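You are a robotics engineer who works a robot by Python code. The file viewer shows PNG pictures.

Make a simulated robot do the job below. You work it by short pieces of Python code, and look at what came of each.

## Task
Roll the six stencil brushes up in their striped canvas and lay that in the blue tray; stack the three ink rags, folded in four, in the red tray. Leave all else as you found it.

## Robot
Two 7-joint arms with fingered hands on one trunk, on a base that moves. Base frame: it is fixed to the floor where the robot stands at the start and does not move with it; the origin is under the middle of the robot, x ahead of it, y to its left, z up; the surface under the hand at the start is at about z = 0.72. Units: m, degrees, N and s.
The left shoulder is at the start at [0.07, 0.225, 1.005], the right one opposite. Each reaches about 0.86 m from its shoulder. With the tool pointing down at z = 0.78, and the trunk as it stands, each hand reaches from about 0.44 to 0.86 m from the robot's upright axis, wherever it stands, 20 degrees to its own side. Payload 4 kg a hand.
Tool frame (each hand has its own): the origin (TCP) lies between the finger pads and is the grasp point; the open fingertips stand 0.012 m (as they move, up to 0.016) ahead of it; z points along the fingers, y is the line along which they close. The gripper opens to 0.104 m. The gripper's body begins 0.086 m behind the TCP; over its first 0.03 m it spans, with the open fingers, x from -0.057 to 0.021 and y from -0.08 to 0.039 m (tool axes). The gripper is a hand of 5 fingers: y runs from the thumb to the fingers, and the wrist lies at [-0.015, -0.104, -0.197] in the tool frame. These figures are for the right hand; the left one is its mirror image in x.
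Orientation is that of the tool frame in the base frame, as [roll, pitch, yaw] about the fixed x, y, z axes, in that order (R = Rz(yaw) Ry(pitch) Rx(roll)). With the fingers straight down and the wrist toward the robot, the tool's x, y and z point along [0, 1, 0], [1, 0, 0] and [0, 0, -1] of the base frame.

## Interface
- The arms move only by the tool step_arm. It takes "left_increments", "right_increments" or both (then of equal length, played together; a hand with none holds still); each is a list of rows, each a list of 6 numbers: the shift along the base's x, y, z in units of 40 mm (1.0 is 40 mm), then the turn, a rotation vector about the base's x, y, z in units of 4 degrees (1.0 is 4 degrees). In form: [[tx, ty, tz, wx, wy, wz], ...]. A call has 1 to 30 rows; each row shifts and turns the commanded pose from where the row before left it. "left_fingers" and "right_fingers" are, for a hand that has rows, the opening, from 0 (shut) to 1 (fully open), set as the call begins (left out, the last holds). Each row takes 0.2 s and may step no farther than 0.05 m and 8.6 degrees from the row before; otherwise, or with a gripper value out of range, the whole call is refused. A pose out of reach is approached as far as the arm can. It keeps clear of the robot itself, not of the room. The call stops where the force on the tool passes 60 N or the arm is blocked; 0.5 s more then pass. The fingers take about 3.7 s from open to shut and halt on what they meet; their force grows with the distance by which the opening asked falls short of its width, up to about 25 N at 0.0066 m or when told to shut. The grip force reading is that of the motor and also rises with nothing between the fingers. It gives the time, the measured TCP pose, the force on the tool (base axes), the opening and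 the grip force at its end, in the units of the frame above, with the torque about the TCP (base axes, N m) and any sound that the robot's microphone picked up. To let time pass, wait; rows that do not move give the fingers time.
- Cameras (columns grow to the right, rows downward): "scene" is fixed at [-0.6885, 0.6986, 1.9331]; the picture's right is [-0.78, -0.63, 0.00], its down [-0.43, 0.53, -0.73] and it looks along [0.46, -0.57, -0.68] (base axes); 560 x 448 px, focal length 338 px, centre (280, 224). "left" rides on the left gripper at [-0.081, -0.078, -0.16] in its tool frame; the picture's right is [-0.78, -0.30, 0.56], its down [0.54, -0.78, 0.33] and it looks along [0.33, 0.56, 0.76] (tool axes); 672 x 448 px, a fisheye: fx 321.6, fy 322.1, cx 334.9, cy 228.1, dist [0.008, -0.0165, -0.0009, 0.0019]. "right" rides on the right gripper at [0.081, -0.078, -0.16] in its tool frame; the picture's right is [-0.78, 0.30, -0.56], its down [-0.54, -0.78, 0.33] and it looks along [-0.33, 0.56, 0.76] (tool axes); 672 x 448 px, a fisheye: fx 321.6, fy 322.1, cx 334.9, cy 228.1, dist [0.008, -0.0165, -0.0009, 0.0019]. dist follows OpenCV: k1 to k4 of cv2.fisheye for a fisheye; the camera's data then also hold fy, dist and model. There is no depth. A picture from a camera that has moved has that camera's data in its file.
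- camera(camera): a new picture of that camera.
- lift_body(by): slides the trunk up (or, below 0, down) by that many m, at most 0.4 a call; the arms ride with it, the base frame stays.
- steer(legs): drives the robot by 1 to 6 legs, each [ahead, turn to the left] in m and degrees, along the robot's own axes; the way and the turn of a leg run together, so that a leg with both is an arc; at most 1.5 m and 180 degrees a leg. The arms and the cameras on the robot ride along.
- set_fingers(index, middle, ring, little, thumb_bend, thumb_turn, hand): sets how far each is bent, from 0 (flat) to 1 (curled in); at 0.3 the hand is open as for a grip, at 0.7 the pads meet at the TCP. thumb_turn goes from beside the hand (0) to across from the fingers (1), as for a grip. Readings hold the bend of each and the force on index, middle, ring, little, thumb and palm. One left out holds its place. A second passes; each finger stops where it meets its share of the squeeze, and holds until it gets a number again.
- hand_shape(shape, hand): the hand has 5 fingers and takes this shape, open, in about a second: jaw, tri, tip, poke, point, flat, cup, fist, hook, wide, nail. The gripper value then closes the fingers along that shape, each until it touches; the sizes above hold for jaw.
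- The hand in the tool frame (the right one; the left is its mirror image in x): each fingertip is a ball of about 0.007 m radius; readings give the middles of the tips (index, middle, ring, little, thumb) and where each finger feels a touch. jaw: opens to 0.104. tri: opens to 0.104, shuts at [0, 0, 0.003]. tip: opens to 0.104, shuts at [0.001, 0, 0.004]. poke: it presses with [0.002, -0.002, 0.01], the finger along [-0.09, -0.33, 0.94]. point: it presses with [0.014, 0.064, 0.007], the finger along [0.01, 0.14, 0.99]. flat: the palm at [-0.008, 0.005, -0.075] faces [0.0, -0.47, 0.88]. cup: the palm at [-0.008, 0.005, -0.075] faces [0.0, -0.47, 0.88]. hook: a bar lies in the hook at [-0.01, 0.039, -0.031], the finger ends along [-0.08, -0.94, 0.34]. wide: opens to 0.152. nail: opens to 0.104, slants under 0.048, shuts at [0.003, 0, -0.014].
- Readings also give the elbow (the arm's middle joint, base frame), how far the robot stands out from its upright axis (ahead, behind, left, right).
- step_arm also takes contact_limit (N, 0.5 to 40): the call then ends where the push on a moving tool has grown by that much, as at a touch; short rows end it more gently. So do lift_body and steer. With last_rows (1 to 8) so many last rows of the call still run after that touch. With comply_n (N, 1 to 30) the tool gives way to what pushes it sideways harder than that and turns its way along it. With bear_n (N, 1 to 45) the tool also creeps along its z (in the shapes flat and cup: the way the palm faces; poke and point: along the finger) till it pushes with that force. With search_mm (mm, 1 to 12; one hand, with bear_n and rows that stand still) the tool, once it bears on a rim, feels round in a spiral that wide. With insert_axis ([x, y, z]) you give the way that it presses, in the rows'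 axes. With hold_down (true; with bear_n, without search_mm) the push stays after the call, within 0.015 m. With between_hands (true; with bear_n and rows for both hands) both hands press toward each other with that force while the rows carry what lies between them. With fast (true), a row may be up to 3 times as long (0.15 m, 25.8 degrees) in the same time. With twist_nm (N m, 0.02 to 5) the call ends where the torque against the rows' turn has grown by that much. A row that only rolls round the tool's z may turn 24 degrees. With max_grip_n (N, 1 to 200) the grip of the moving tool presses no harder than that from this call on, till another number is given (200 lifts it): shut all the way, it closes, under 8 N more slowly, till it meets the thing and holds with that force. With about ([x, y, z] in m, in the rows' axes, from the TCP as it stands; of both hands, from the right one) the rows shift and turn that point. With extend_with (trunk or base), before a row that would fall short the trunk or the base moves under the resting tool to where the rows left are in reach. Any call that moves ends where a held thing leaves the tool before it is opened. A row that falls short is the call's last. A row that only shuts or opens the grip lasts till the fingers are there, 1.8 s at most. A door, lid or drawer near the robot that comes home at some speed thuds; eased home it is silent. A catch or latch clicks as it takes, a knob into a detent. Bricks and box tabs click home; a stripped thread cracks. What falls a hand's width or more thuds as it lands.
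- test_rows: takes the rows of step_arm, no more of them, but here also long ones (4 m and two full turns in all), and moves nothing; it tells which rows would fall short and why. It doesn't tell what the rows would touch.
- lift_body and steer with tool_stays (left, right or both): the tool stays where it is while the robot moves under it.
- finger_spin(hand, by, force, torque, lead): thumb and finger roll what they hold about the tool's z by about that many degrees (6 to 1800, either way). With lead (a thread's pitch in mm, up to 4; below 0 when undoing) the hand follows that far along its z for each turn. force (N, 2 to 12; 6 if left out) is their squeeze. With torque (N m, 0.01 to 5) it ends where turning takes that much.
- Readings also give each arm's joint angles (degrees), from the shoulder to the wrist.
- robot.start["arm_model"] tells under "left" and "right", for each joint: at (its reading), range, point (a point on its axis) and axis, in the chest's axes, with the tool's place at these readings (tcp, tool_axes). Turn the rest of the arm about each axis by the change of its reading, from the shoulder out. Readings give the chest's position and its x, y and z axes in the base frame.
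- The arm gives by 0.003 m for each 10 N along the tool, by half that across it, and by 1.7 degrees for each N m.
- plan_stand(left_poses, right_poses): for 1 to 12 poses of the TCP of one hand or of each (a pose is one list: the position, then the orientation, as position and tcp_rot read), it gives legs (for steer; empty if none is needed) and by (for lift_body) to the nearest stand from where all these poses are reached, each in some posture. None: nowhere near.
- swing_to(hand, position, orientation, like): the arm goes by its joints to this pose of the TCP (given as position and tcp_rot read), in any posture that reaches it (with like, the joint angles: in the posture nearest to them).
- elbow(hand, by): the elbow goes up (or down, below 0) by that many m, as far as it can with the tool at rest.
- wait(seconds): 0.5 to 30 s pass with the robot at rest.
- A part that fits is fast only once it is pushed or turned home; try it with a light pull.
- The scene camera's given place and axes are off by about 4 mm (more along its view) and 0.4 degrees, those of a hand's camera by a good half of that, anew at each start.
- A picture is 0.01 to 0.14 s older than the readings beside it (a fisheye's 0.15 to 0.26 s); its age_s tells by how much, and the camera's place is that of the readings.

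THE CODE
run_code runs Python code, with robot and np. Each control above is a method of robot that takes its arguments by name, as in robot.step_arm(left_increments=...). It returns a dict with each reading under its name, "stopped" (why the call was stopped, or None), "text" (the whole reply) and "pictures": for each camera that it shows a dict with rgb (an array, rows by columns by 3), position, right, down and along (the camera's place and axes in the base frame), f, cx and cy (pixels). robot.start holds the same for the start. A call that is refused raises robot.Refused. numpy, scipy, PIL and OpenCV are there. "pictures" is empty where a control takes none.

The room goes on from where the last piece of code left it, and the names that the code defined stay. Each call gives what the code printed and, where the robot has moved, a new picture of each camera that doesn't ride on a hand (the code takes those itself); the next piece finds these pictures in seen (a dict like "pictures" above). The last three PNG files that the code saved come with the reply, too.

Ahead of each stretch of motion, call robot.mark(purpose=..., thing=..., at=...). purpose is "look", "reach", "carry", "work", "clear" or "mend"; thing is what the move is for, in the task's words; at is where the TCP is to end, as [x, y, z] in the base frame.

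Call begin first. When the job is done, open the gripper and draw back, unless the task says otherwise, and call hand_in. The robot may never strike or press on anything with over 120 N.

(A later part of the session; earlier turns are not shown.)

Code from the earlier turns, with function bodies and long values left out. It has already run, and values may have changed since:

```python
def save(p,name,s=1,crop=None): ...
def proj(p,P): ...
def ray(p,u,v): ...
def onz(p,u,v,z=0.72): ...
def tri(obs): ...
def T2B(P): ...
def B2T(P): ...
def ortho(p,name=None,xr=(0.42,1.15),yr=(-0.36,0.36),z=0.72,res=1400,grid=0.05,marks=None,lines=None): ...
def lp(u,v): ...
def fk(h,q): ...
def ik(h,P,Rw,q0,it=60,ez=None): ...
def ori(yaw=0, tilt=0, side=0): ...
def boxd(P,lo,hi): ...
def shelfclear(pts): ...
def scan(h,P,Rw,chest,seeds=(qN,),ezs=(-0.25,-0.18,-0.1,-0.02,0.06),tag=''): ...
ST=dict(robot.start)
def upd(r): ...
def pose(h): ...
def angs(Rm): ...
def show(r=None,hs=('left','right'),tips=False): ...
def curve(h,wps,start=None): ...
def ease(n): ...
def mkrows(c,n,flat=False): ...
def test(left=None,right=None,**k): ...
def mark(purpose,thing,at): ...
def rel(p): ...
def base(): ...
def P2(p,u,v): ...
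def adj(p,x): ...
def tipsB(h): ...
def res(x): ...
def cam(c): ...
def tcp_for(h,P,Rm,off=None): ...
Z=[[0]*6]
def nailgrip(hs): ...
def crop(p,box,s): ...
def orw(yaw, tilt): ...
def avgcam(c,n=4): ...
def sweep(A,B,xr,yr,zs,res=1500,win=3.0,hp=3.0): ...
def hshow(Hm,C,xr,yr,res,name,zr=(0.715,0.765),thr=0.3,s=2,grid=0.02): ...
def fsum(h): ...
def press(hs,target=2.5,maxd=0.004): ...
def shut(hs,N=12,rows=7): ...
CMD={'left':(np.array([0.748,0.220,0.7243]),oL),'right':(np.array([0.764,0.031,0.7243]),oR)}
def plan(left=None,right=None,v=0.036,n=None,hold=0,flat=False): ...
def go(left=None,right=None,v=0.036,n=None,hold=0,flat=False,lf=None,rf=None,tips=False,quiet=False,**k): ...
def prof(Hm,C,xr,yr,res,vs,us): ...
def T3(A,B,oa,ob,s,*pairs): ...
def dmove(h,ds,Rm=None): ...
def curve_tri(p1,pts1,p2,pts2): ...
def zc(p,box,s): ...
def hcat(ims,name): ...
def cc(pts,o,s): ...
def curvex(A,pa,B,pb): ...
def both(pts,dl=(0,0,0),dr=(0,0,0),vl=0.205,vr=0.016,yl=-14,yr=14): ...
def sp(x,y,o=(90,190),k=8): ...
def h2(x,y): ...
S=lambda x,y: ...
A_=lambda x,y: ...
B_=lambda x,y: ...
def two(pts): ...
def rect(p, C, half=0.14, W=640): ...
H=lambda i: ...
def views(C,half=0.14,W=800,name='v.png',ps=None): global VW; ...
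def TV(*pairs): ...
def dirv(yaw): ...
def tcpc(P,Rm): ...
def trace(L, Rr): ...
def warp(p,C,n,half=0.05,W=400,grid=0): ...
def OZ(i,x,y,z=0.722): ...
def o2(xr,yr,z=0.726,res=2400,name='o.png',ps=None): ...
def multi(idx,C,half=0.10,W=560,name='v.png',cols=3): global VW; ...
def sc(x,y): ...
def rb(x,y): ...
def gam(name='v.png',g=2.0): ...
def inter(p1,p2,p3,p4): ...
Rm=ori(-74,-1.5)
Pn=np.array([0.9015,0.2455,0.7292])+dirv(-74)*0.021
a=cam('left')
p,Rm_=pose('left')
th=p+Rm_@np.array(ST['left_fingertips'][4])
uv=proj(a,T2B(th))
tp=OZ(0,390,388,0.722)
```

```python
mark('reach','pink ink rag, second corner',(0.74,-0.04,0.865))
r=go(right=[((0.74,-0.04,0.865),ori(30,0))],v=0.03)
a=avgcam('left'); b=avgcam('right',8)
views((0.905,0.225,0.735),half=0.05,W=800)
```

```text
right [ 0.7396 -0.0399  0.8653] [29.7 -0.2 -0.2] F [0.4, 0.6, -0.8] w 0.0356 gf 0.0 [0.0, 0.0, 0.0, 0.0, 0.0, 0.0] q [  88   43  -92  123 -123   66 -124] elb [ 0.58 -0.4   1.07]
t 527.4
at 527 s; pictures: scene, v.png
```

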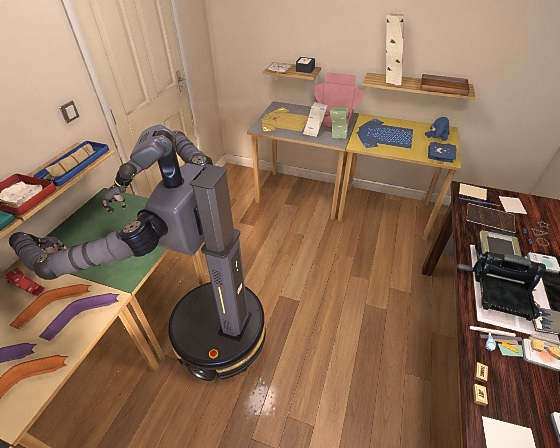

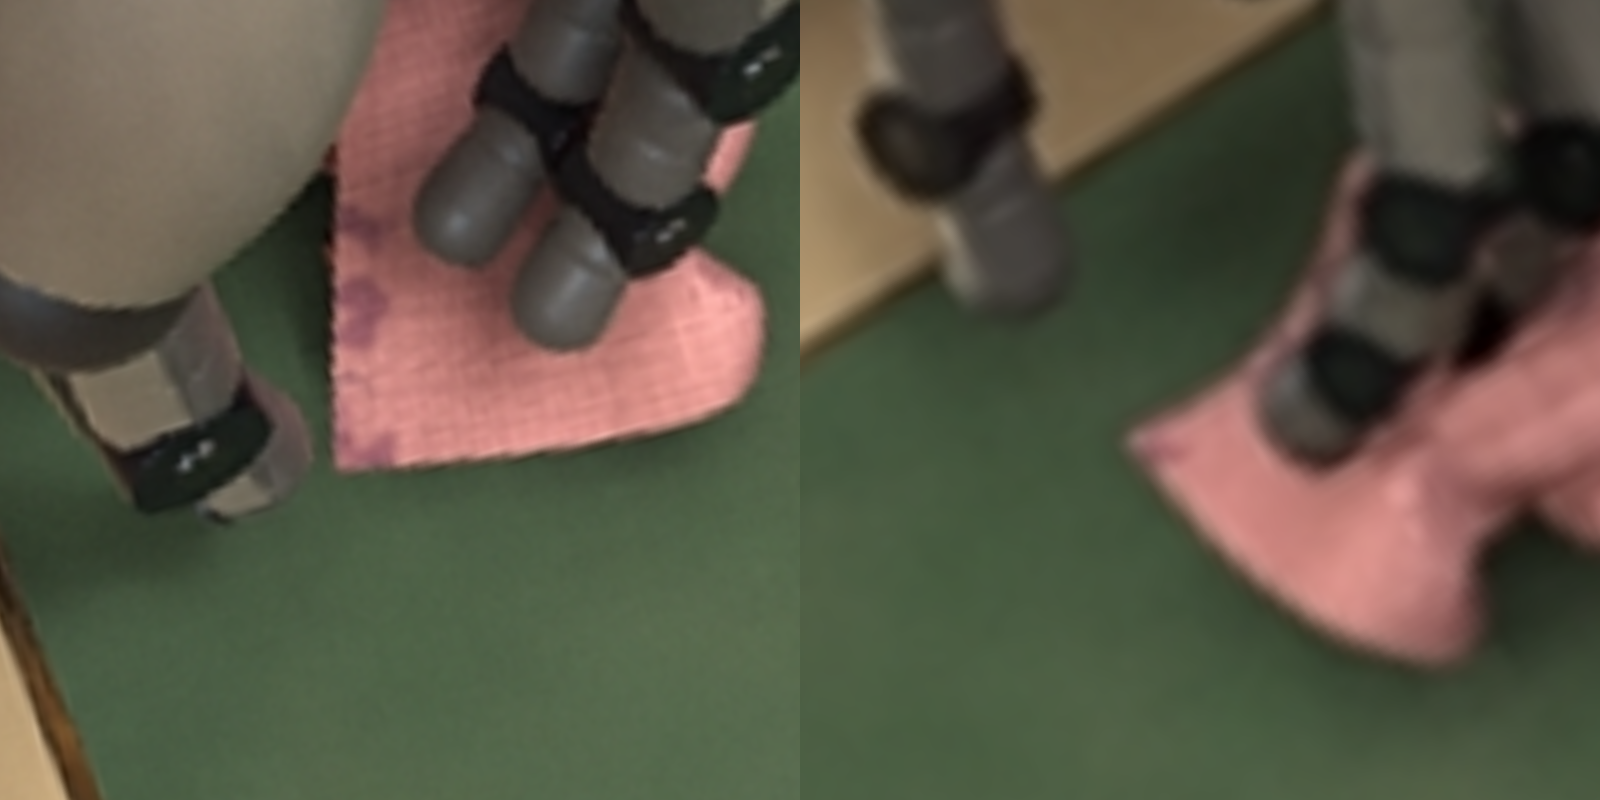

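```python
o=TV(('tip',333,470,1122,441),('spot',372,450,1165,452),('st1',360,310,1268,372),('nose',735,400,1450,665),('thumb',258,455,1008,258),('index',566,298,1312,410),('bump',700,300,1400,497))
print([np.round(p+Rm_@np.array(t),4) for t in ST['left_fingertips']])
```

```text
tip [0.9033 0.2352 0.7249] [2.  0.4]
spot [0.9042 0.2293 0.7253] [1.1 0.2]
st1 [0.9188 0.2238 0.733 ] [2.4 0.4]
nose [0.8947 0.1798 0.7222] [-3.6 -0.8]
thumb [0.8952 0.247  0.7527] [1.1 0.2]
index [0.9018 0.2041 0.747 ] [1.1 0.2]
bump [0.8969 0.1879 0.7445] [-0.6 -0.1]
[array([0.9042, 0.2028, 0.7431]), array([0.9224, 0.208 , 0.7433]), array([0.9304, 0.2376, 0.8038]), array([0.9408, 0.2415, 0.8105]), array([0.9022, 0.2478, 0.7454])]
at 527 s; pictures: none, as the robot has not moved
```

```python
th=np.array(ST['left_fingertips'][4]);print(th)
def bythumb(P,R_): return (np.array(P)-R_@th,R_)
T0=np.array([0.9045,0.2335,0.7262])
Lw=[bythumb((0.901,0.248,0.757),ori(-76,12)),bythumb(T0+[0,0.002,0.022],ori(-78,27)),bythumb(T0,ori(-78,27))]
Lw2=[bythumb(T0,ori(-78,13)),bythumb(T0+[0,0,-0.0003],ori(-78,-1.5))]
for P_,R_ in Lw+Lw2:
    q_,e=ik('left',np.array(P_)-np.array([0.257,0.035,1.086]),R_,ST['left_joint angles'],ez=-0.08,it=150);pts=fk('left',q_)[2]+[0.257,0.035,1.086];print(np.round(P_,4),round(shelfclear(pts),3),np.round(pts[5],3))
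r=test(left=Lw+Lw2,v=0.018)
if 'every row is in reach' in r['text']:
    mark('mend','pink ink rag, pin the tip and pinch',Lw2[-1][0])
    CMD.pop('left',None)
    r=go(left=Lw,v=0.018)
    a=cam('left'); b=cam('right')
    views((0.905,0.225,0.735),half=0.05,W=800)
```

```text
[ 0.0011 -0.023   0.0035]
[0.9052 0.2266 0.7652] 0.033 [0.885 0.369 0.936]
[0.9074 0.2168 0.7618] 0.072 [0.884 0.399 0.89 ]
[0.9074 0.2148 0.7398] 0.086 [0.885 0.399 0.871]
[0.9079 0.2121 0.7348] 0.059 [0.892 0.358 0.904]
[0.9082 0.2107 0.7288] 0.035 [0.902 0.311 0.929]
19 rows: every row is in reach
left [0.9076 0.2148 0.742 ] [-78.4  26.8   0.3] F [3.3, 0.8, 0.4] w 0.0297 gf 0.0 [0.0, 0.0, 0.1, 0.0, 0.0, 0.0] q [ 60  32 -65  42 134 -67 -94] elb [0.58 0.42 0.95]
t 530.1
at 530 s; pictures: scene, v.png
```

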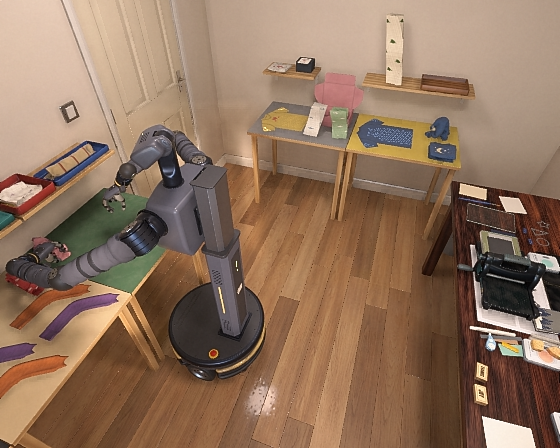

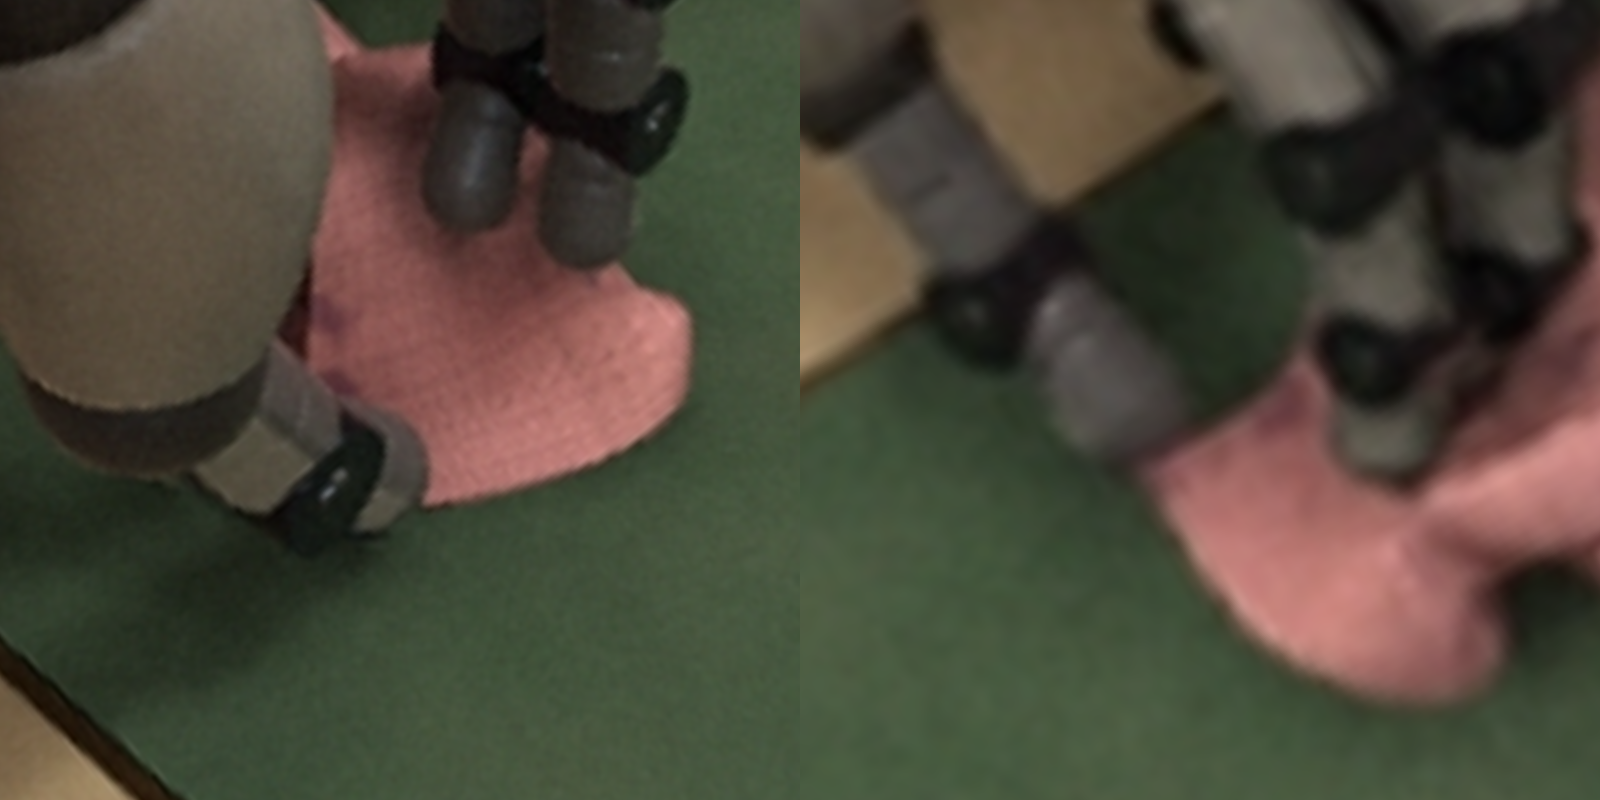

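```python
r=go(left=Lw2,v=0.02,hold=1,tips=True)
a=cam('left'); b=cam('right')
views((0.905,0.22,0.735),half=0.05,W=600,name='v0.png')
if ST['left_ft_force'][2]<13:
    shut(['left'],12,8)
    a=cam('left'); b=cam('right')
    views((0.905,0.22,0.735),half=0.05,W=800)
```

```text
left [0.9086 0.2088 0.7334] [-78.3  -1.3   0. ] F [3.3, 0.6, 7.1] w 0.0252 gf 0.0 [0.0, 0.1, 0.1, 0.0, 0.1, 0.0] q [ 73  29 -84  50 114 -62 -69] elb [0.61 0.4  1.  ]
   tips [[-0.008, 0.0153, 0.0036], [0.0087, 0.0157, 0.002], [0.025, -0.0075, -0.0582], [0.0361, -0.0074, -0.0649], [-0.0004, -0.0133, 0.0013]] [0.64, 0.64, 0.97, 0.98, 0.62, 1.0]
t 532.6
left [0.9082 0.2092 0.7337] [-78.3  -1.6   0.1] F [1.6, -3.2, 7.8] w 0.0 gf 12.3 [0.1, 0.1, 0.0, 0.1, 0.0, 0.0] q [ 73  29 -84  50 114 -62 -69] elb [0.61 0.4  1.  ]
   tips [[-0.0107, 0.001, 0.0031], [0.0095, 0.0, 0.0042], [0.0256, -0.0056, -0.0647], [0.037, -0.0061, -0.07], [0.0005, -0.0022, 0.004]] [0.71, 0.72, 1.0, 1.0, 0.7, 1.0]
t 536.0
at 536 s; pictures: scene, v0.png, v.png
```

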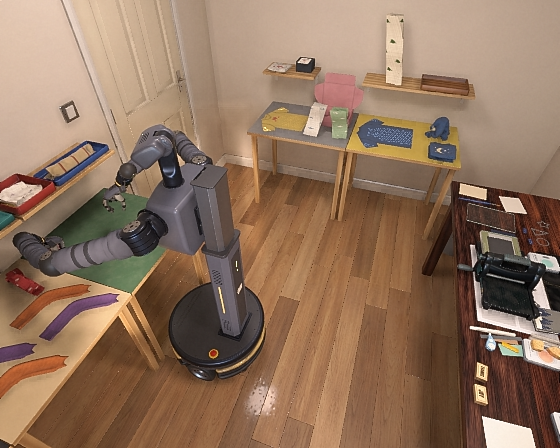

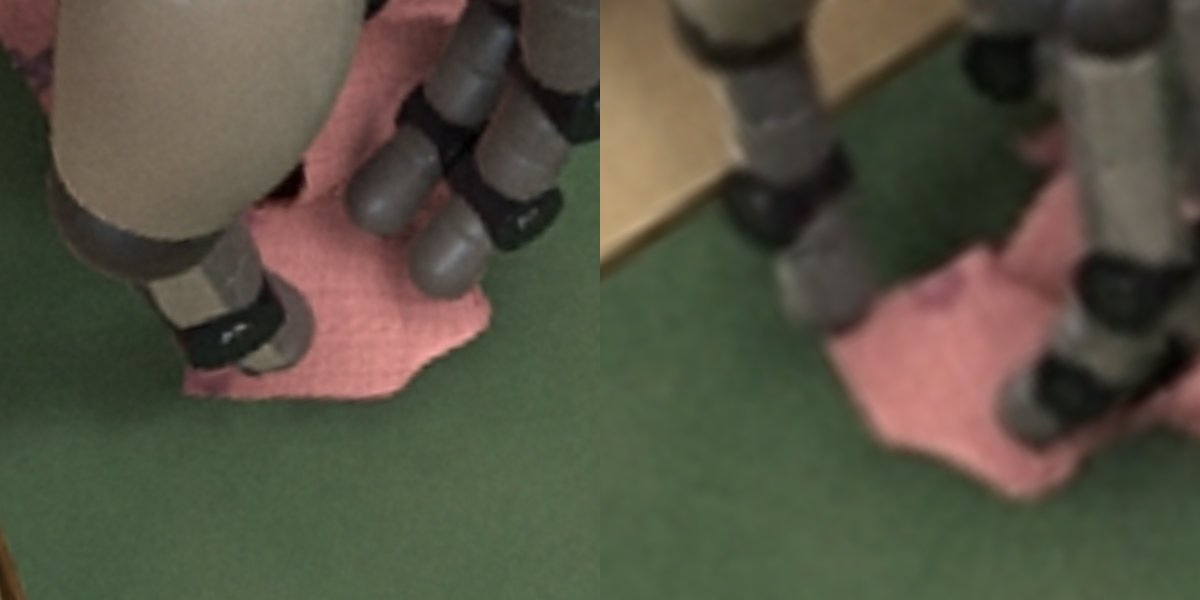

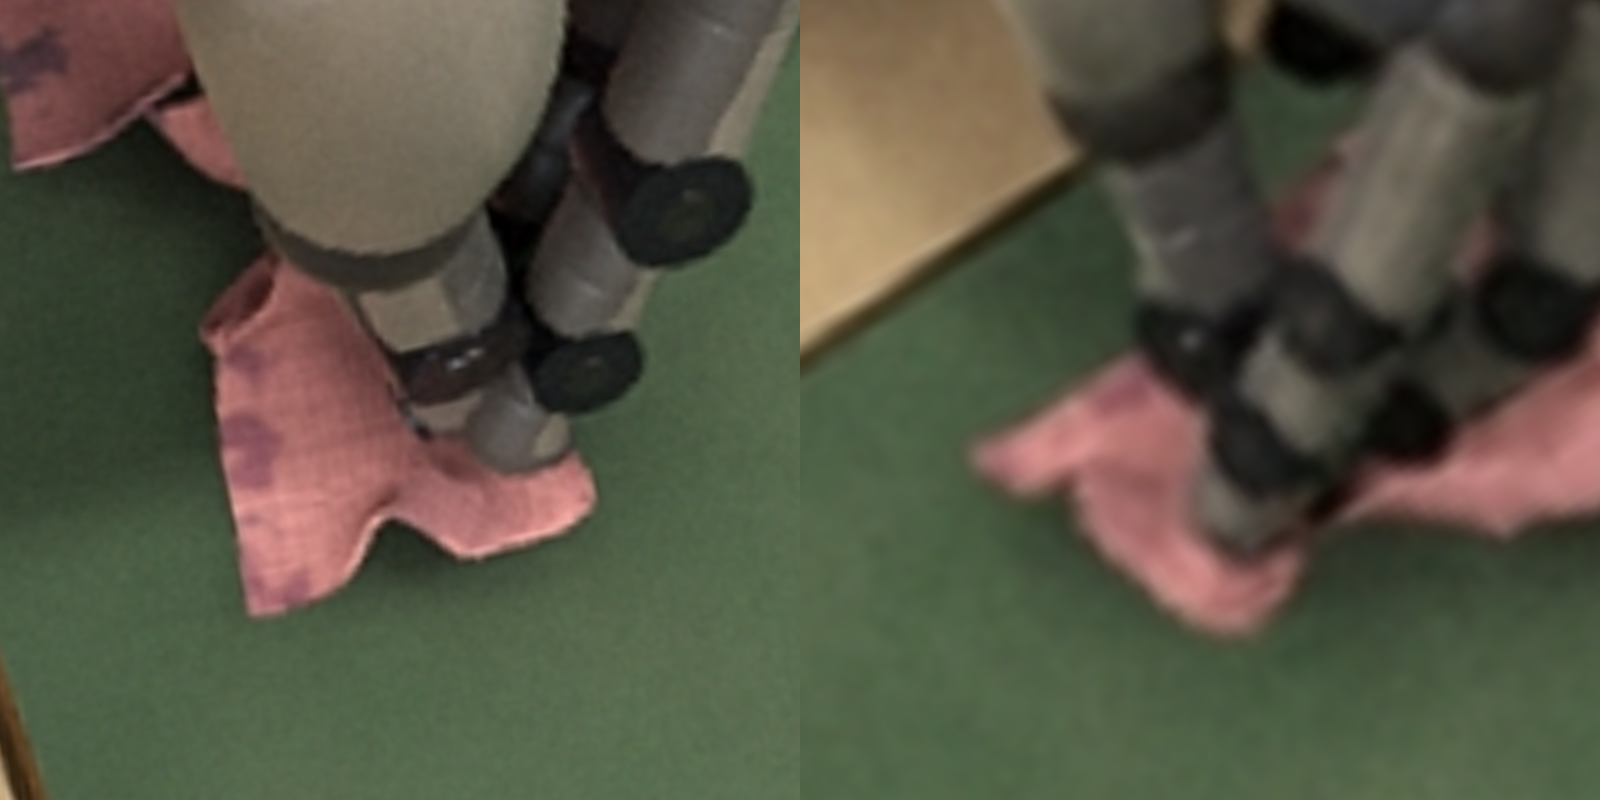

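```python
CMD.pop('left',None)
mark('mend','pink ink rag, pinch the corner again',(0.895,0.22,0.76))
r=go(left=[((0.906,0.210,0.752),ori(-77,3)),((0.898,0.218,0.768),ori(-72,8))],v=0.02,quiet=True)
r=robot.step_arm(left_increments=Z,left_fingers=0.3);show(r,['left'],tips=True)
a=avgcam('left'); b=avgcam('right',8)
views((0.905,0.22,0.735),half=0.06,W=800)
```

```text
left [0.8979 0.2195 0.7637] [-71.8   7.8  -0.4] F [3.5, 1.2, -1.3] w 0.0306 gf 0.2 [0.1, 0.0, 0.0, 0.1, 0.0, 0.0] q [ 71  39 -81  62 119 -55 -65] elb [0.58 0.45 1.  ]
   tips [[-0.0088, 0.0231, 0.0039], [0.0074, 0.0218, 0.0043], [0.025, -0.0071, -0.0554], [0.0365, -0.0079, -0.0629], [-0.0006, -0.0221, 0.0034]] [0.58, 0.58, 0.95, 0.96, 0.59, 1.0]
t 538.5
at 539 s; pictures: scene, v.png
```

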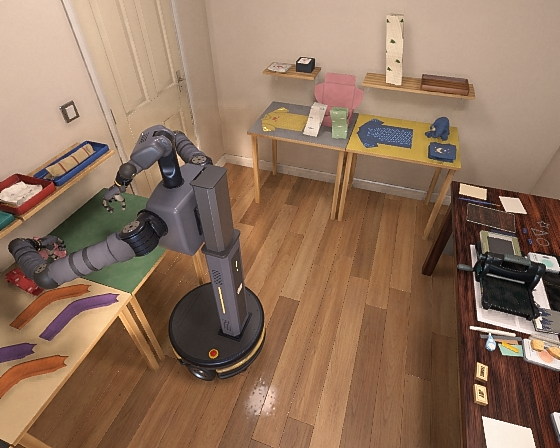

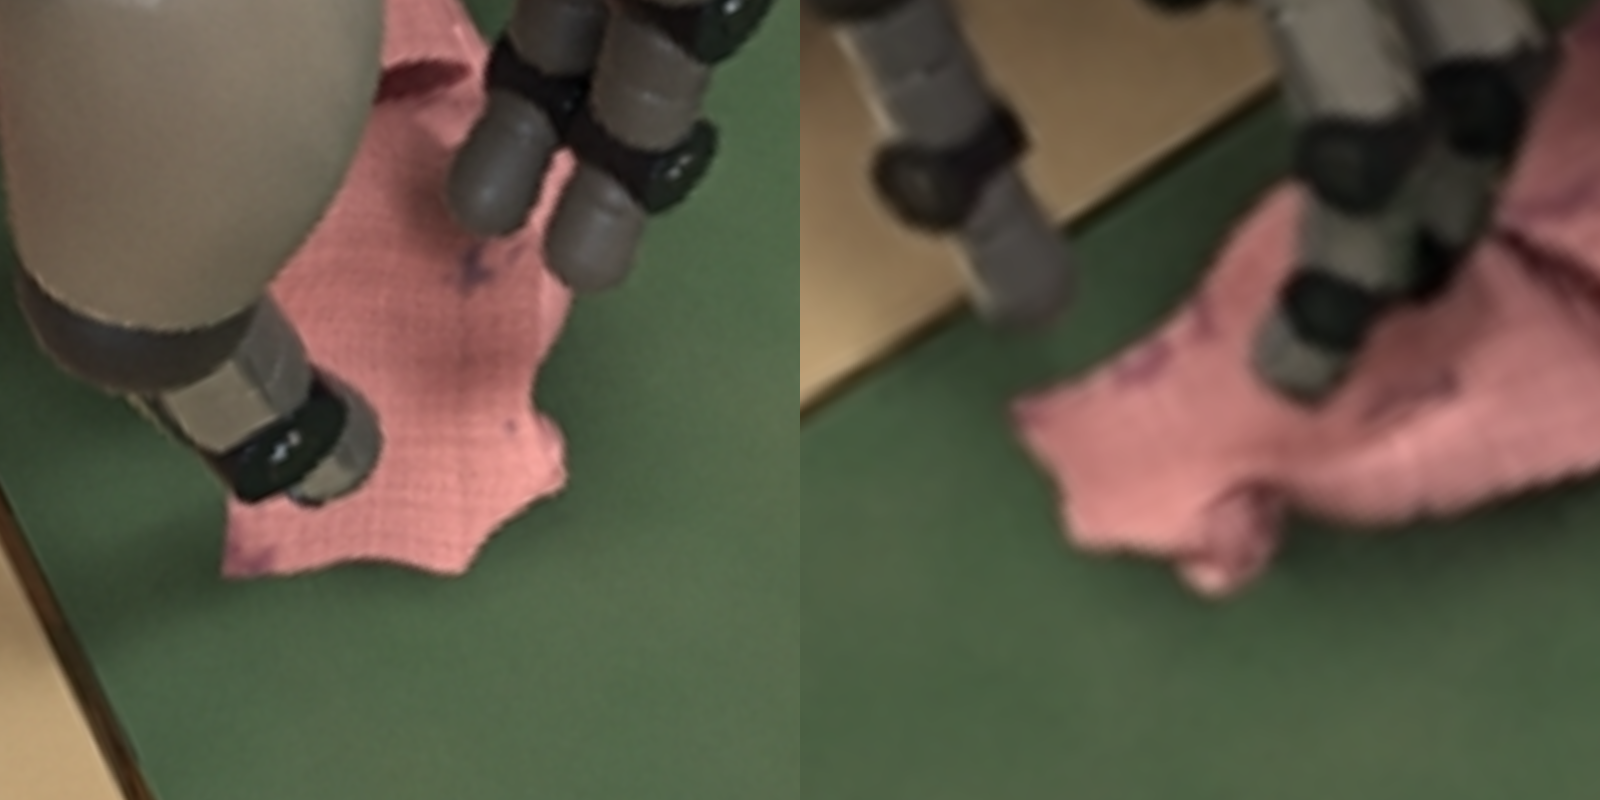

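```python
o=TV(('tip',221,576,1008,407),('spot',250,560,1030,420),('k1',467,573,1078,548),('k2',565,483,1210,597),('arch',370,558,1060,480),('hook',472,268,1395,402),('dot',511,427,1262,492))
for x,y in [(1140,362),(1205,315),(1290,185)]:
    for z in (0.722,0.732,0.742): print((x,y),z,end=' ');OZ(1,x,y,z)
```

```text
tip [0.8995 0.2541 0.7196] [0.7 0.2]
spot [0.8994 0.2492 0.7198] [1.  0.2]
k1 [0.8805 0.2227 0.7211] [0.8 0.2]
k2 [0.8859 0.2012 0.7207] [1.6 0.4]
arch [0.8895 0.2341 0.7222] [0.8 0.2]
hook [0.922  0.1966 0.7355] [-0.7 -0.1]
dot [0.8984 0.2043 0.728 ] [-2.7 -0.6]
(1140, 362) 0.722 [0.9184 0.2434 0.722 ]
(1140, 362) 0.732 [0.909  0.2352 0.732 ]
(1140, 362) 0.742 [0.8997 0.2271 0.742 ]
(1205, 315) 0.722 [0.9344 0.2432 0.722 ]
(1205, 315) 0.732 [0.9245 0.235  0.732 ]
(1205, 315) 0.742 [0.9146 0.2269 0.742 ]
(1290, 185) 0.722 [0.9715 0.255  0.722 ]
(1290, 185) 0.732 [0.9604 0.2464 0.732 ]
(1290, 185) 0.742 [0.9493 0.2379 0.742 ]
at 539 s; pictures: none, as the robot has not moved
```

```python
Rm=ori(-80,0)
Pw=np.array([0.8997,0.2545,0.7285])+dirv(-80)*0.0245
Lw=[(Pw+[0,0.001,0.024],Rm),(Pw,Rm)]
CMD.pop('left',None)
mark('mend','pink ink rag, pinch the corner again',Pw)
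r=go(left=Lw,v=0.016,lf=0.33,hold=1,tips=True)
a=cam('left'); b=cam('right')
views((0.905,0.23,0.735),half=0.05,W=800)
```

```text
left [0.9045 0.2291 0.7337] [-80.2   0.6   0.6] F [0.5, 2.0, 11.0] w 0.0334 gf 0.0 [0.0, 0.0, 0.0, 0.0, 0.0, 0.0] q [ 72  32 -82  50 116 -63 -74] elb [0.61 0.41 1.  ]
   tips [[-0.0092, 0.022, 0.0038], [0.0085, 0.0227, 0.0035], [0.025, -0.0071, -0.0554], [0.0365, -0.0079, -0.0629], [0.0, -0.0246, 0.0031]] [0.59, 0.58, 0.95, 0.96, 0.57, 1.0]
t 540.6
at 541 s; pictures: scene, v.png
```

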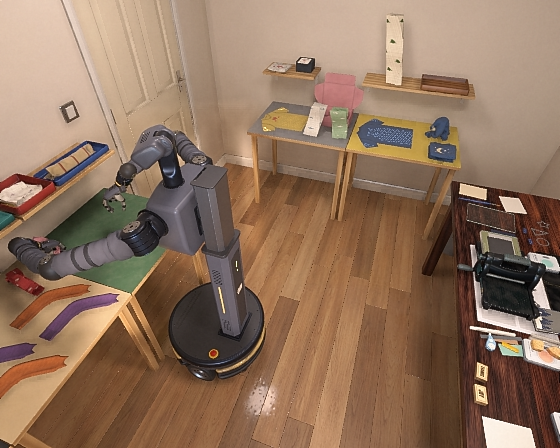

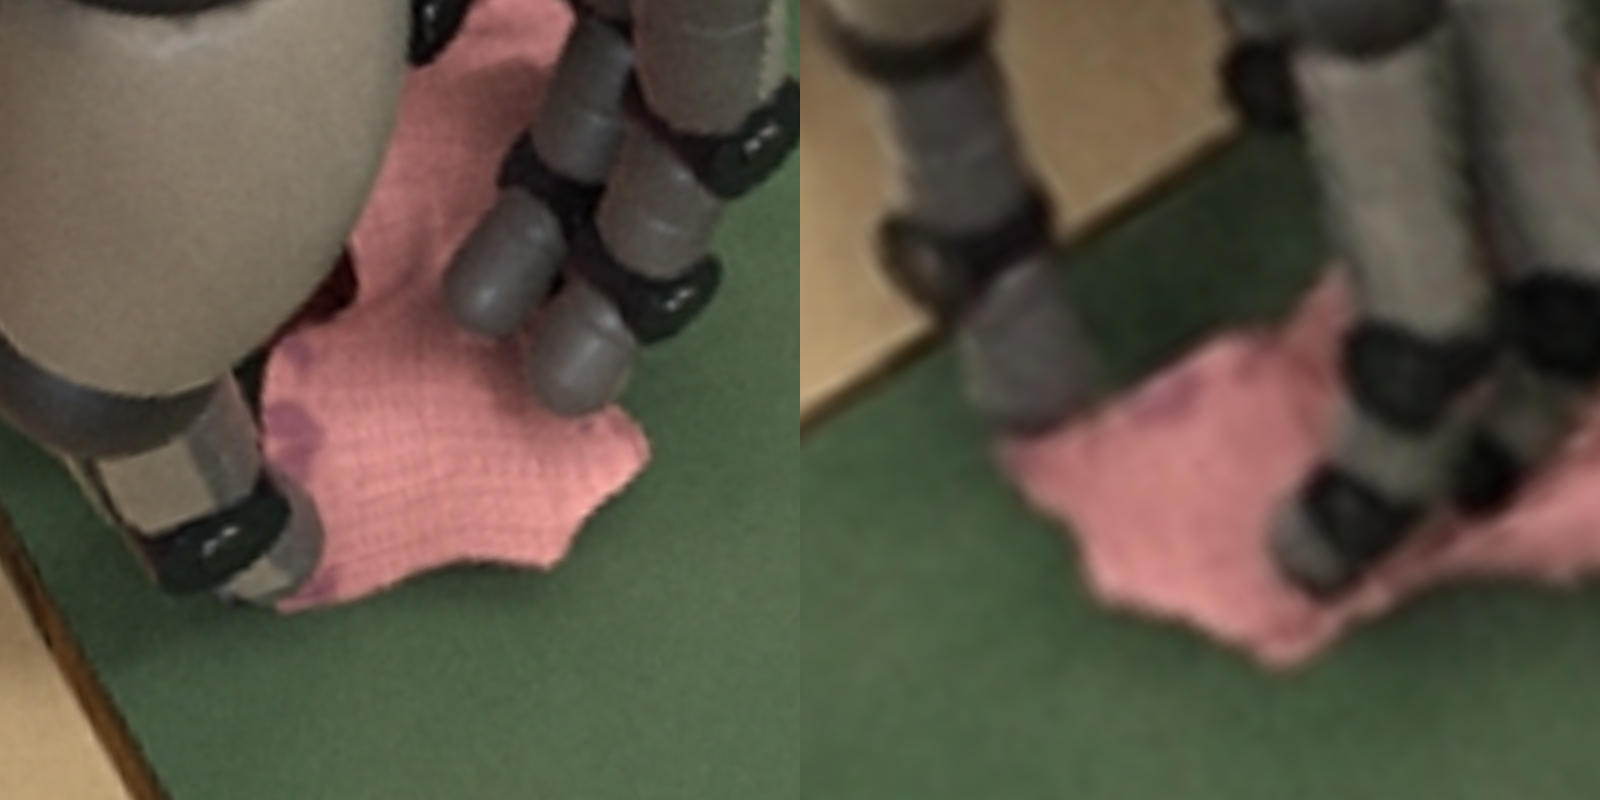

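```python
shut(['left'],12,8)
a=cam('left'); b=cam('right')
views((0.905,0.23,0.735),half=0.05,W=800)
```

```text
left [0.9039 0.2283 0.7338] [-80.2   0.4   0.5] F [2.6, -0.7, 8.5] w 0.0 gf 12.2 [0.1, 0.0, 0.1, 0.0, 0.0, 0.0] q [ 72  32 -82  50 116 -63 -74] elb [0.61 0.41 1.  ]
   tips [[-0.008, 0.0014, 0.0038], [0.0085, 0.0022, 0.0029], [0.0249, -0.0063, -0.0586], [0.0362, -0.0082, -0.0642], [0.0, -0.0045, 0.002]] [0.71, 0.71, 0.97, 0.97, 0.7, 1.0]
t 542.7
at 543 s; pictures: scene, v.png
```

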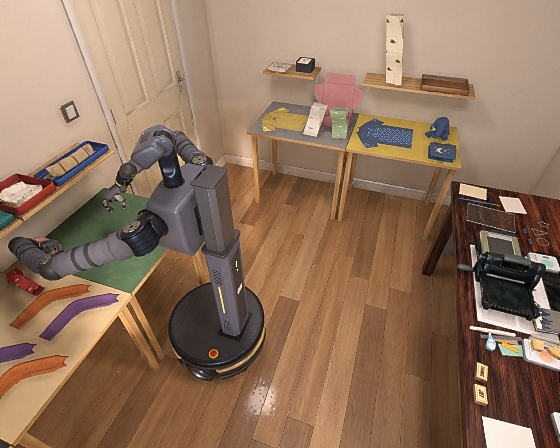

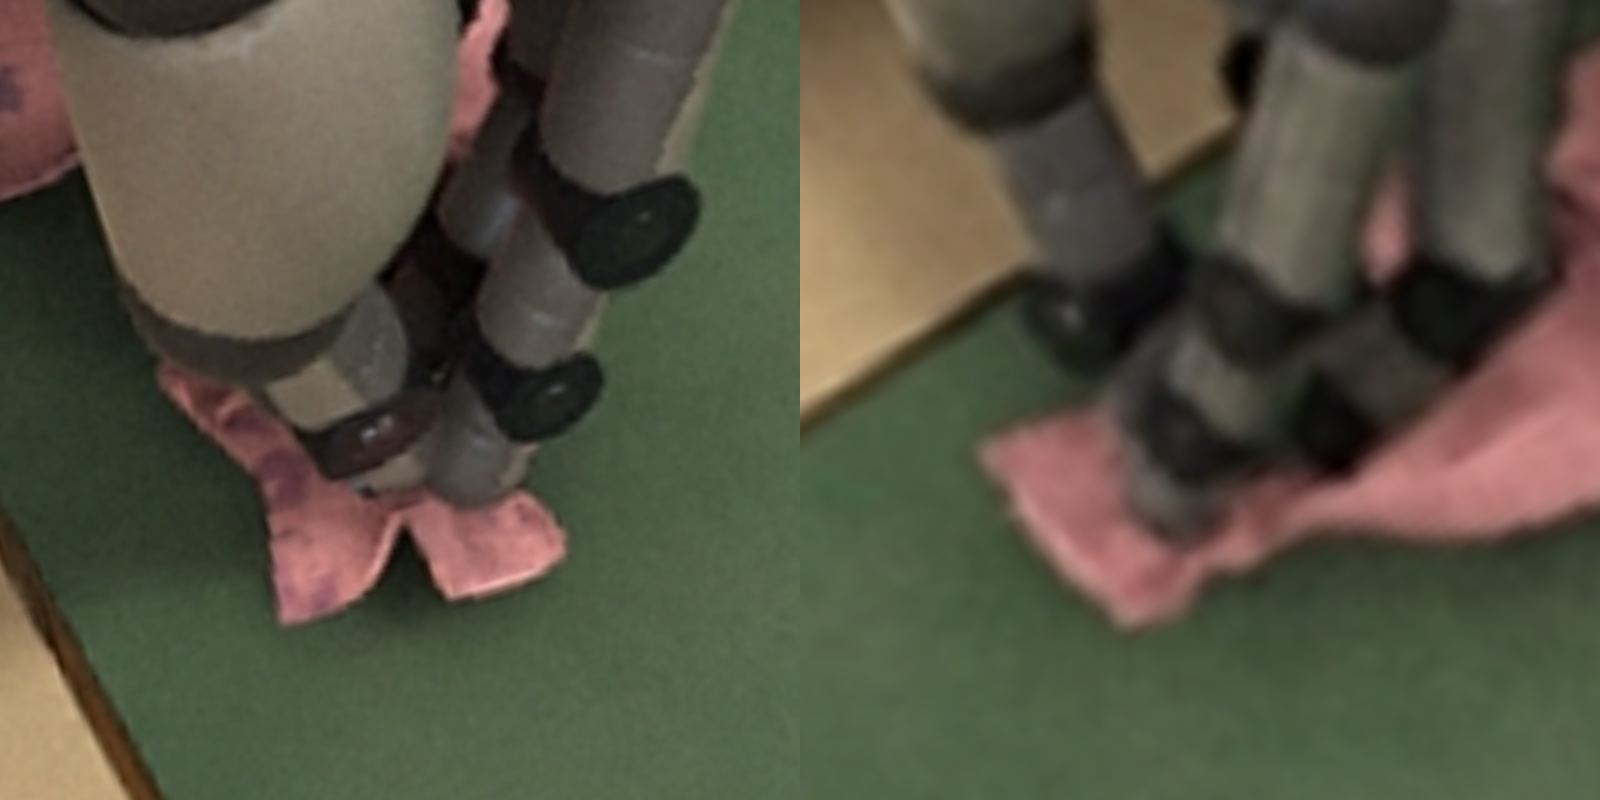

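```python
CMD.pop('left',None)
mark('carry','pink ink rag, out from under the shelf',(0.875,0.215,0.765))
r=go(left=[((0.902,0.228,0.745),ori(-80,0)),((0.875,0.218,0.765),ori(-72,0))],v=0.016,tips=True)
a=cam('left'); b=cam('right')
views((0.89,0.225,0.74),half=0.06,W=800)
```

```text
left [0.8749 0.2207 0.7593] [-71.8  -0.1   0. ] F [4.1, 0.4, -1.7] w 0.0 gf 11.5 [0.0, 0.1, 0.0, 0.0, 0.1, 0.0] q [ 75  41 -88  70 111 -54 -54] elb [0.58 0.46 1.02]
   tips [[-0.0085, 0.0021, 0.0043], [0.0092, 0.0022, 0.0027], [0.0254, -0.0054, -0.0648], [0.0361, -0.006, -0.0688], [-0.0003, -0.003, 0.0026]] [0.71, 0.71, 1.0, 1.0, 0.7, 1.0]
t 544.3
at 545 s; pictures: scene, v.png
```

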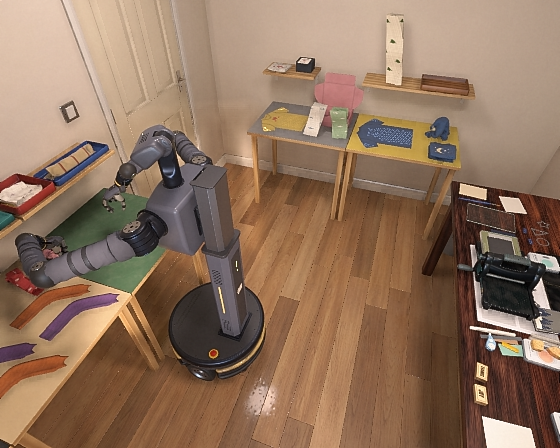

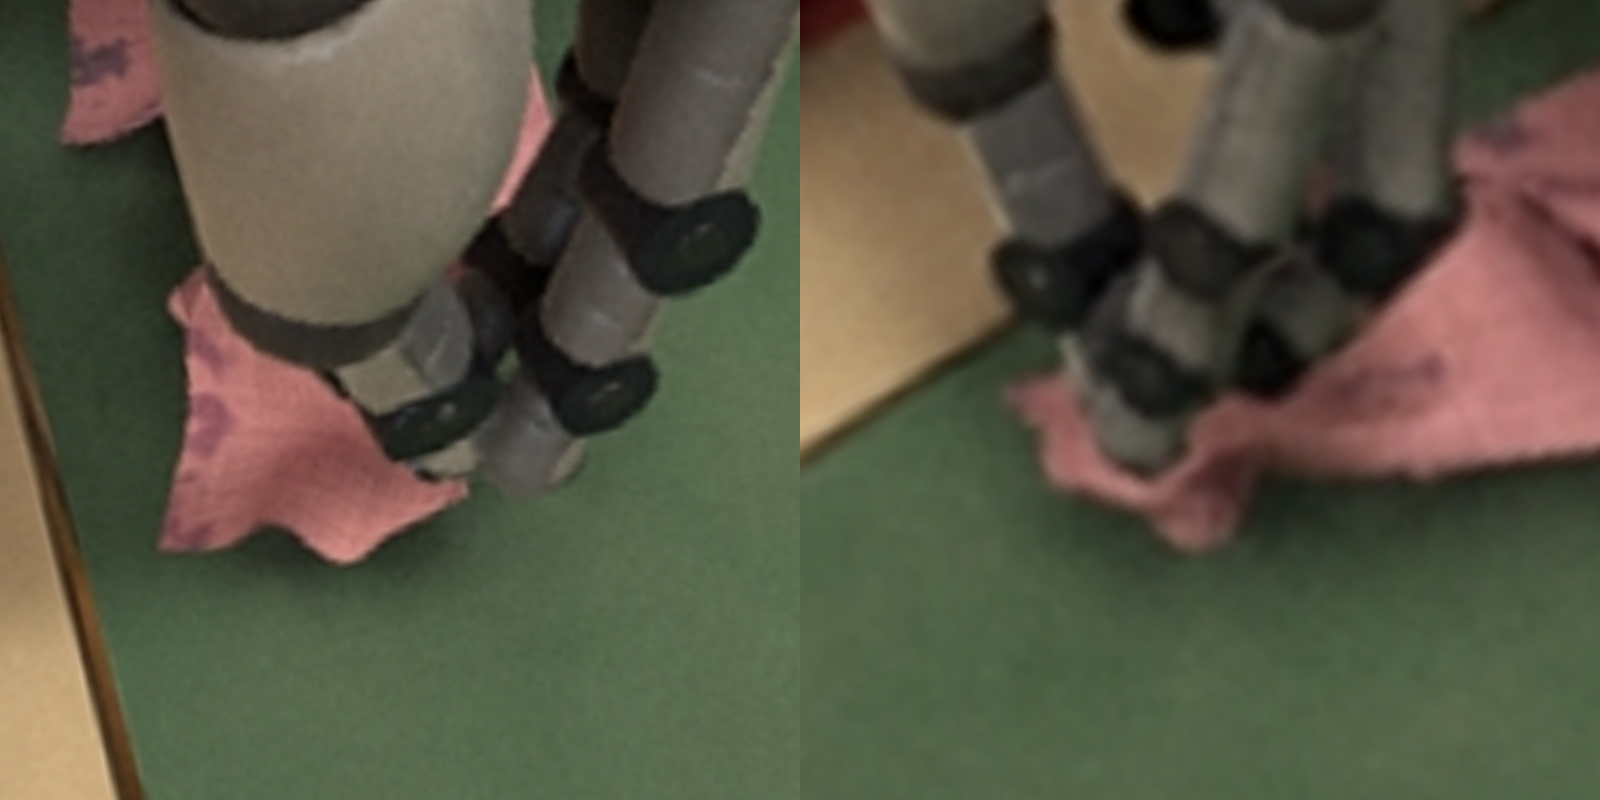

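```python
a=avgcam('left'); b=avgcam('right',8)
views((0.89,0.225,0.74),half=0.06,W=800)
o=TV(('tip',160,550,1003,393),('k1',345,562,1050,475),('k2',467,492,1195,550),('arch',268,523,1035,430))
for x,y in [(205,420),(205,345),(172,305)]:
    for z in (0.722,0.73): print((x,y),z,end=' ');OZ(0,x,y,z)
```

```text
tip [0.8881 0.2652 0.7207] [0.7 0.1]
k1 [0.8729 0.2399 0.7277] [0.4 0.1]
k2 [0.8808 0.2169 0.7214] [1.1 0.2]
arch [0.8811 0.2492 0.7279] [3.1 0.5]
(205, 420) 0.722 [0.9088 0.252  0.722 ]
(205, 420) 0.73 [0.9033 0.2526 0.73  ]
(205, 345) 0.722 [0.9236 0.2478 0.722 ]
(205, 345) 0.73 [0.9175 0.2486 0.73  ]
(172, 305) 0.722 [0.9339 0.2508 0.722 ]
(172, 305) 0.73 [0.9274 0.2515 0.73  ]
at 545 s; pictures: v.png
```

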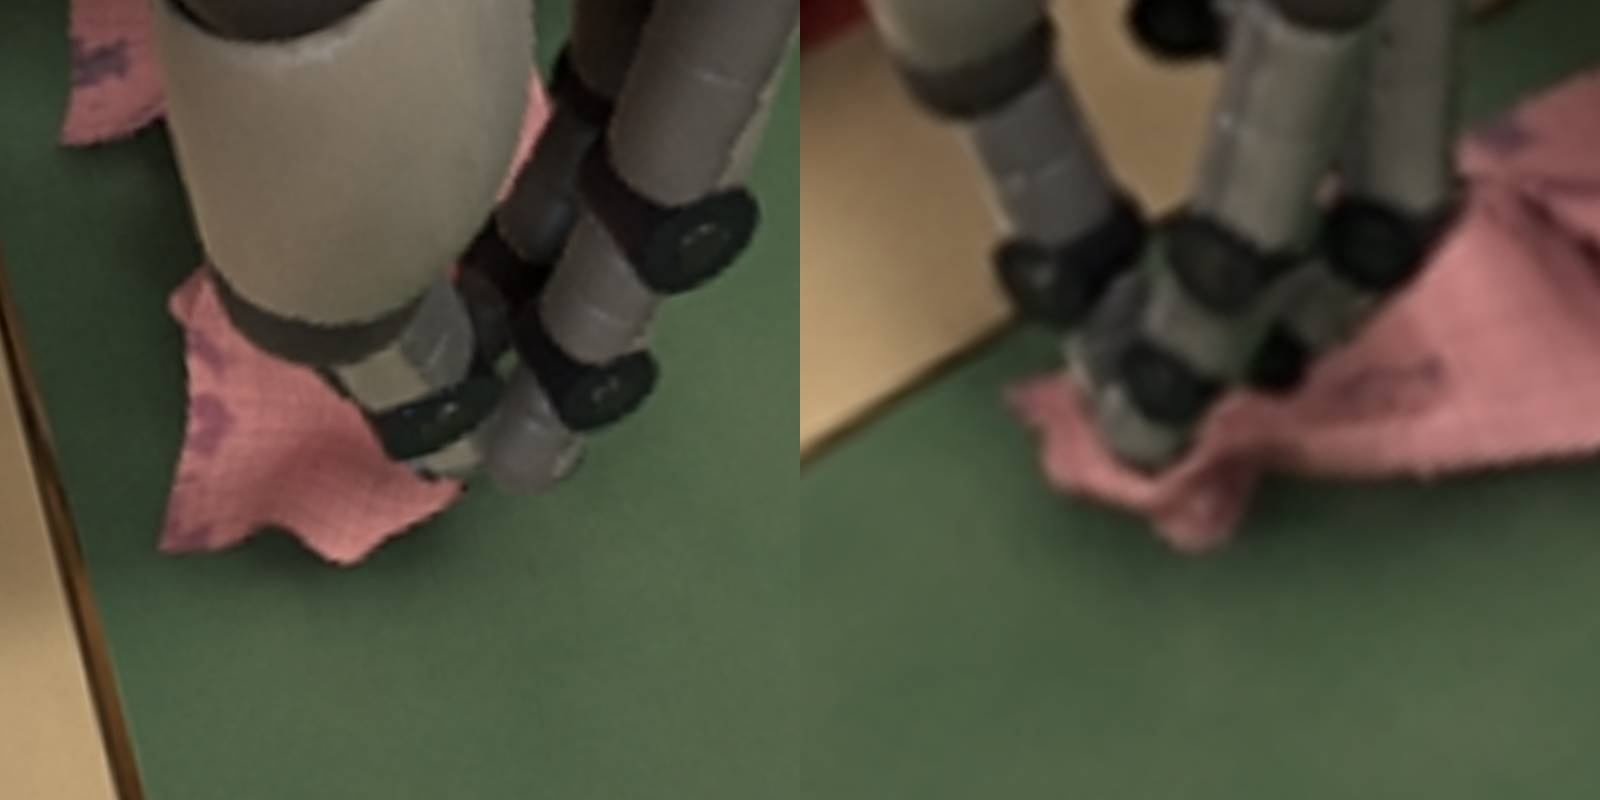

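```python
Rm=ori(-78,4.5)
th=np.array([0,-0.0245,0.003])
T0=np.array([0.888,0.265,0.7252])+dirv(-78)*0.005
Pw=bythumb(T0,Rm)[0];print(Pw)
Lw=[(Pw+[-0.006,-0.002,0.03],Rm),(Pw+[0,0,0.02],Rm)]
CMD.pop('left',None)
mark('mend','pink ink rag, pinch the corner again',Pw)
r=go(left=Lw,n=5,lf=0.33,hold=1,quiet=True)
r=go(left=[(Pw,Rm)],v=0.012,hold=1,tips=True)
a=cam('left'); b=cam('right')
views((0.895,0.235,0.735),half=0.05,W=800)
```

```text
[0.89406875 0.23644875 0.730113  ]
left [0.8945 0.2365 0.734 ] [-77.8   4.2  -0.1] F [1.2, -0.7, 4.7] w 0.0339 gf 0.1 [0.0, 0.0, 0.1, 0.2, 0.0, 0.0] q [ 70  36 -81  54 119 -61 -74] elb [0.59 0.44 0.99]
   tips [[-0.0085, 0.024, 0.0039], [0.0088, 0.0238, 0.0027], [0.0247, -0.008, -0.0556], [0.0373, -0.0083, -0.0614], [0.0003, -0.0247, 0.0028]] [0.57, 0.57, 0.95, 0.96, 0.57, 1.0]
t 547.8
at 548 s; pictures: scene, v.png
```

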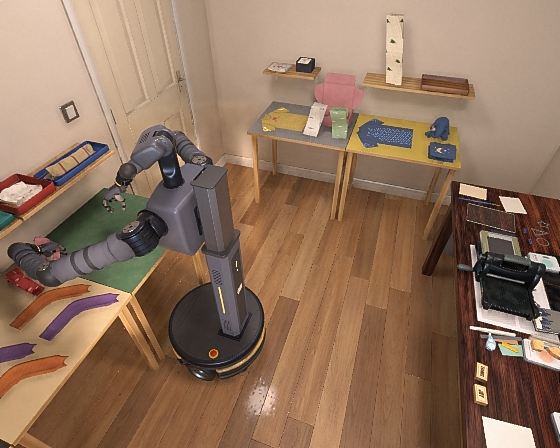

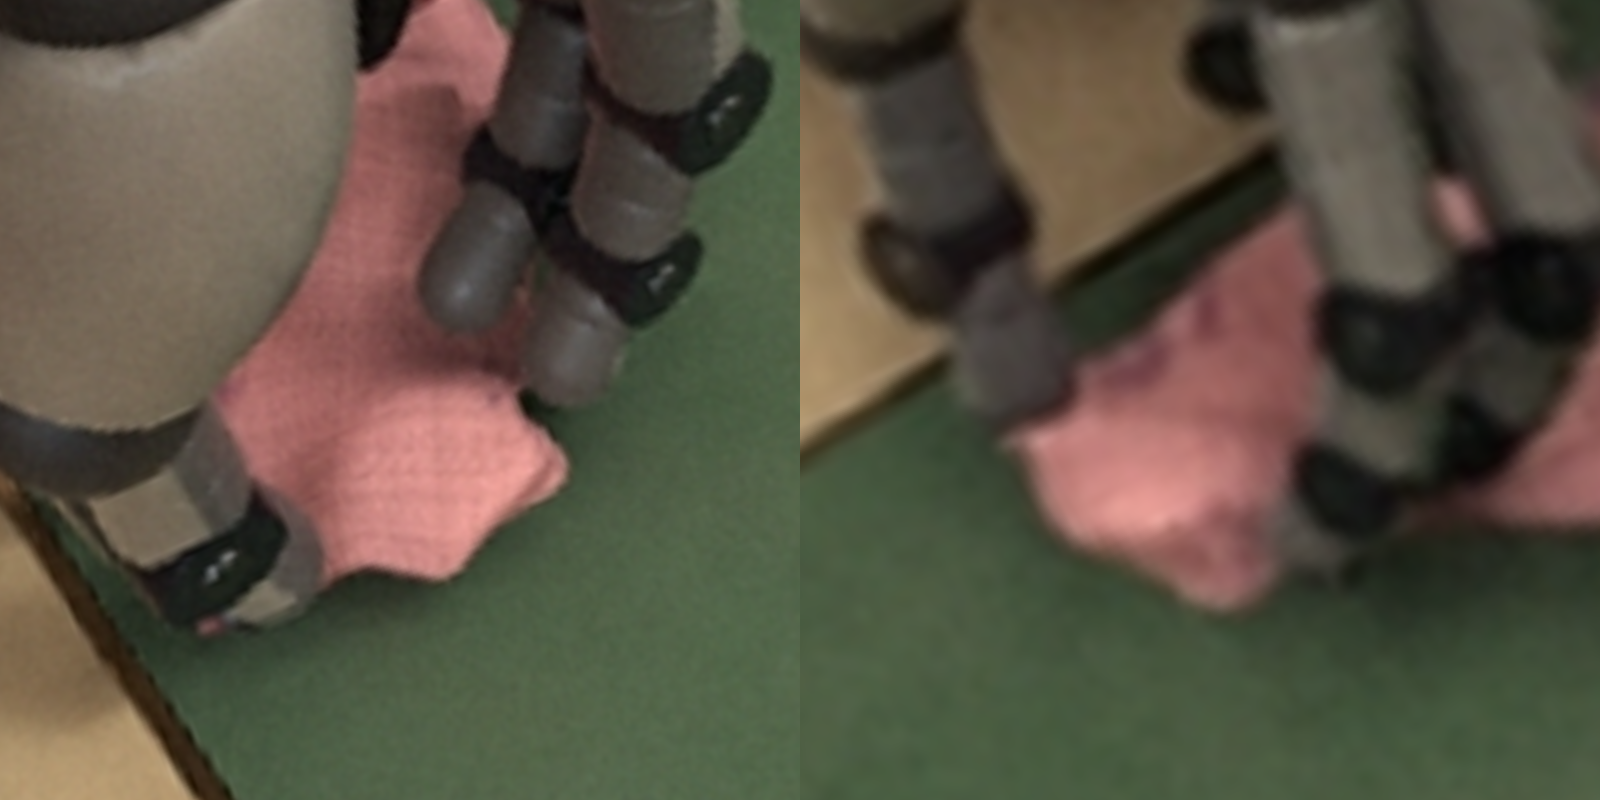

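```python
Lw=[bythumb(T0,ori(-76,17)),bythumb(T0,ori(-64,17)),bythumb(T0,ori(-62,4.5))]
mark('mend','pink ink rag, fingers onto the top layer',Lw[-1][0])
r=go(left=Lw,v=0.016,hold=1,tips=True)
a=cam('left'); b=cam('right')
views((0.90,0.24,0.735),half=0.05,W=800)
```

```text
left [0.9013 0.2377 0.7343] [-61.9   4.8  -0.1] F [1.3, 1.9, 5.2] w 0.0342 gf 0.0 [0.0, 0.1, 0.1, 0.0, 0.8, 0.0] q [ 70  41 -85  65 114 -46 -54] elb [0.58 0.46 1.  ]
   tips [[-0.0085, 0.024, 0.0039], [0.0096, 0.0243, 0.0039], [0.0247, -0.008, -0.0556], [0.0373, -0.0083, -0.0614], [0.0003, -0.0247, 0.0028]] [0.57, 0.57, 0.95, 0.96, 0.56, 1.0]
t 551.1
at 551 s; pictures: scene, v.png
```

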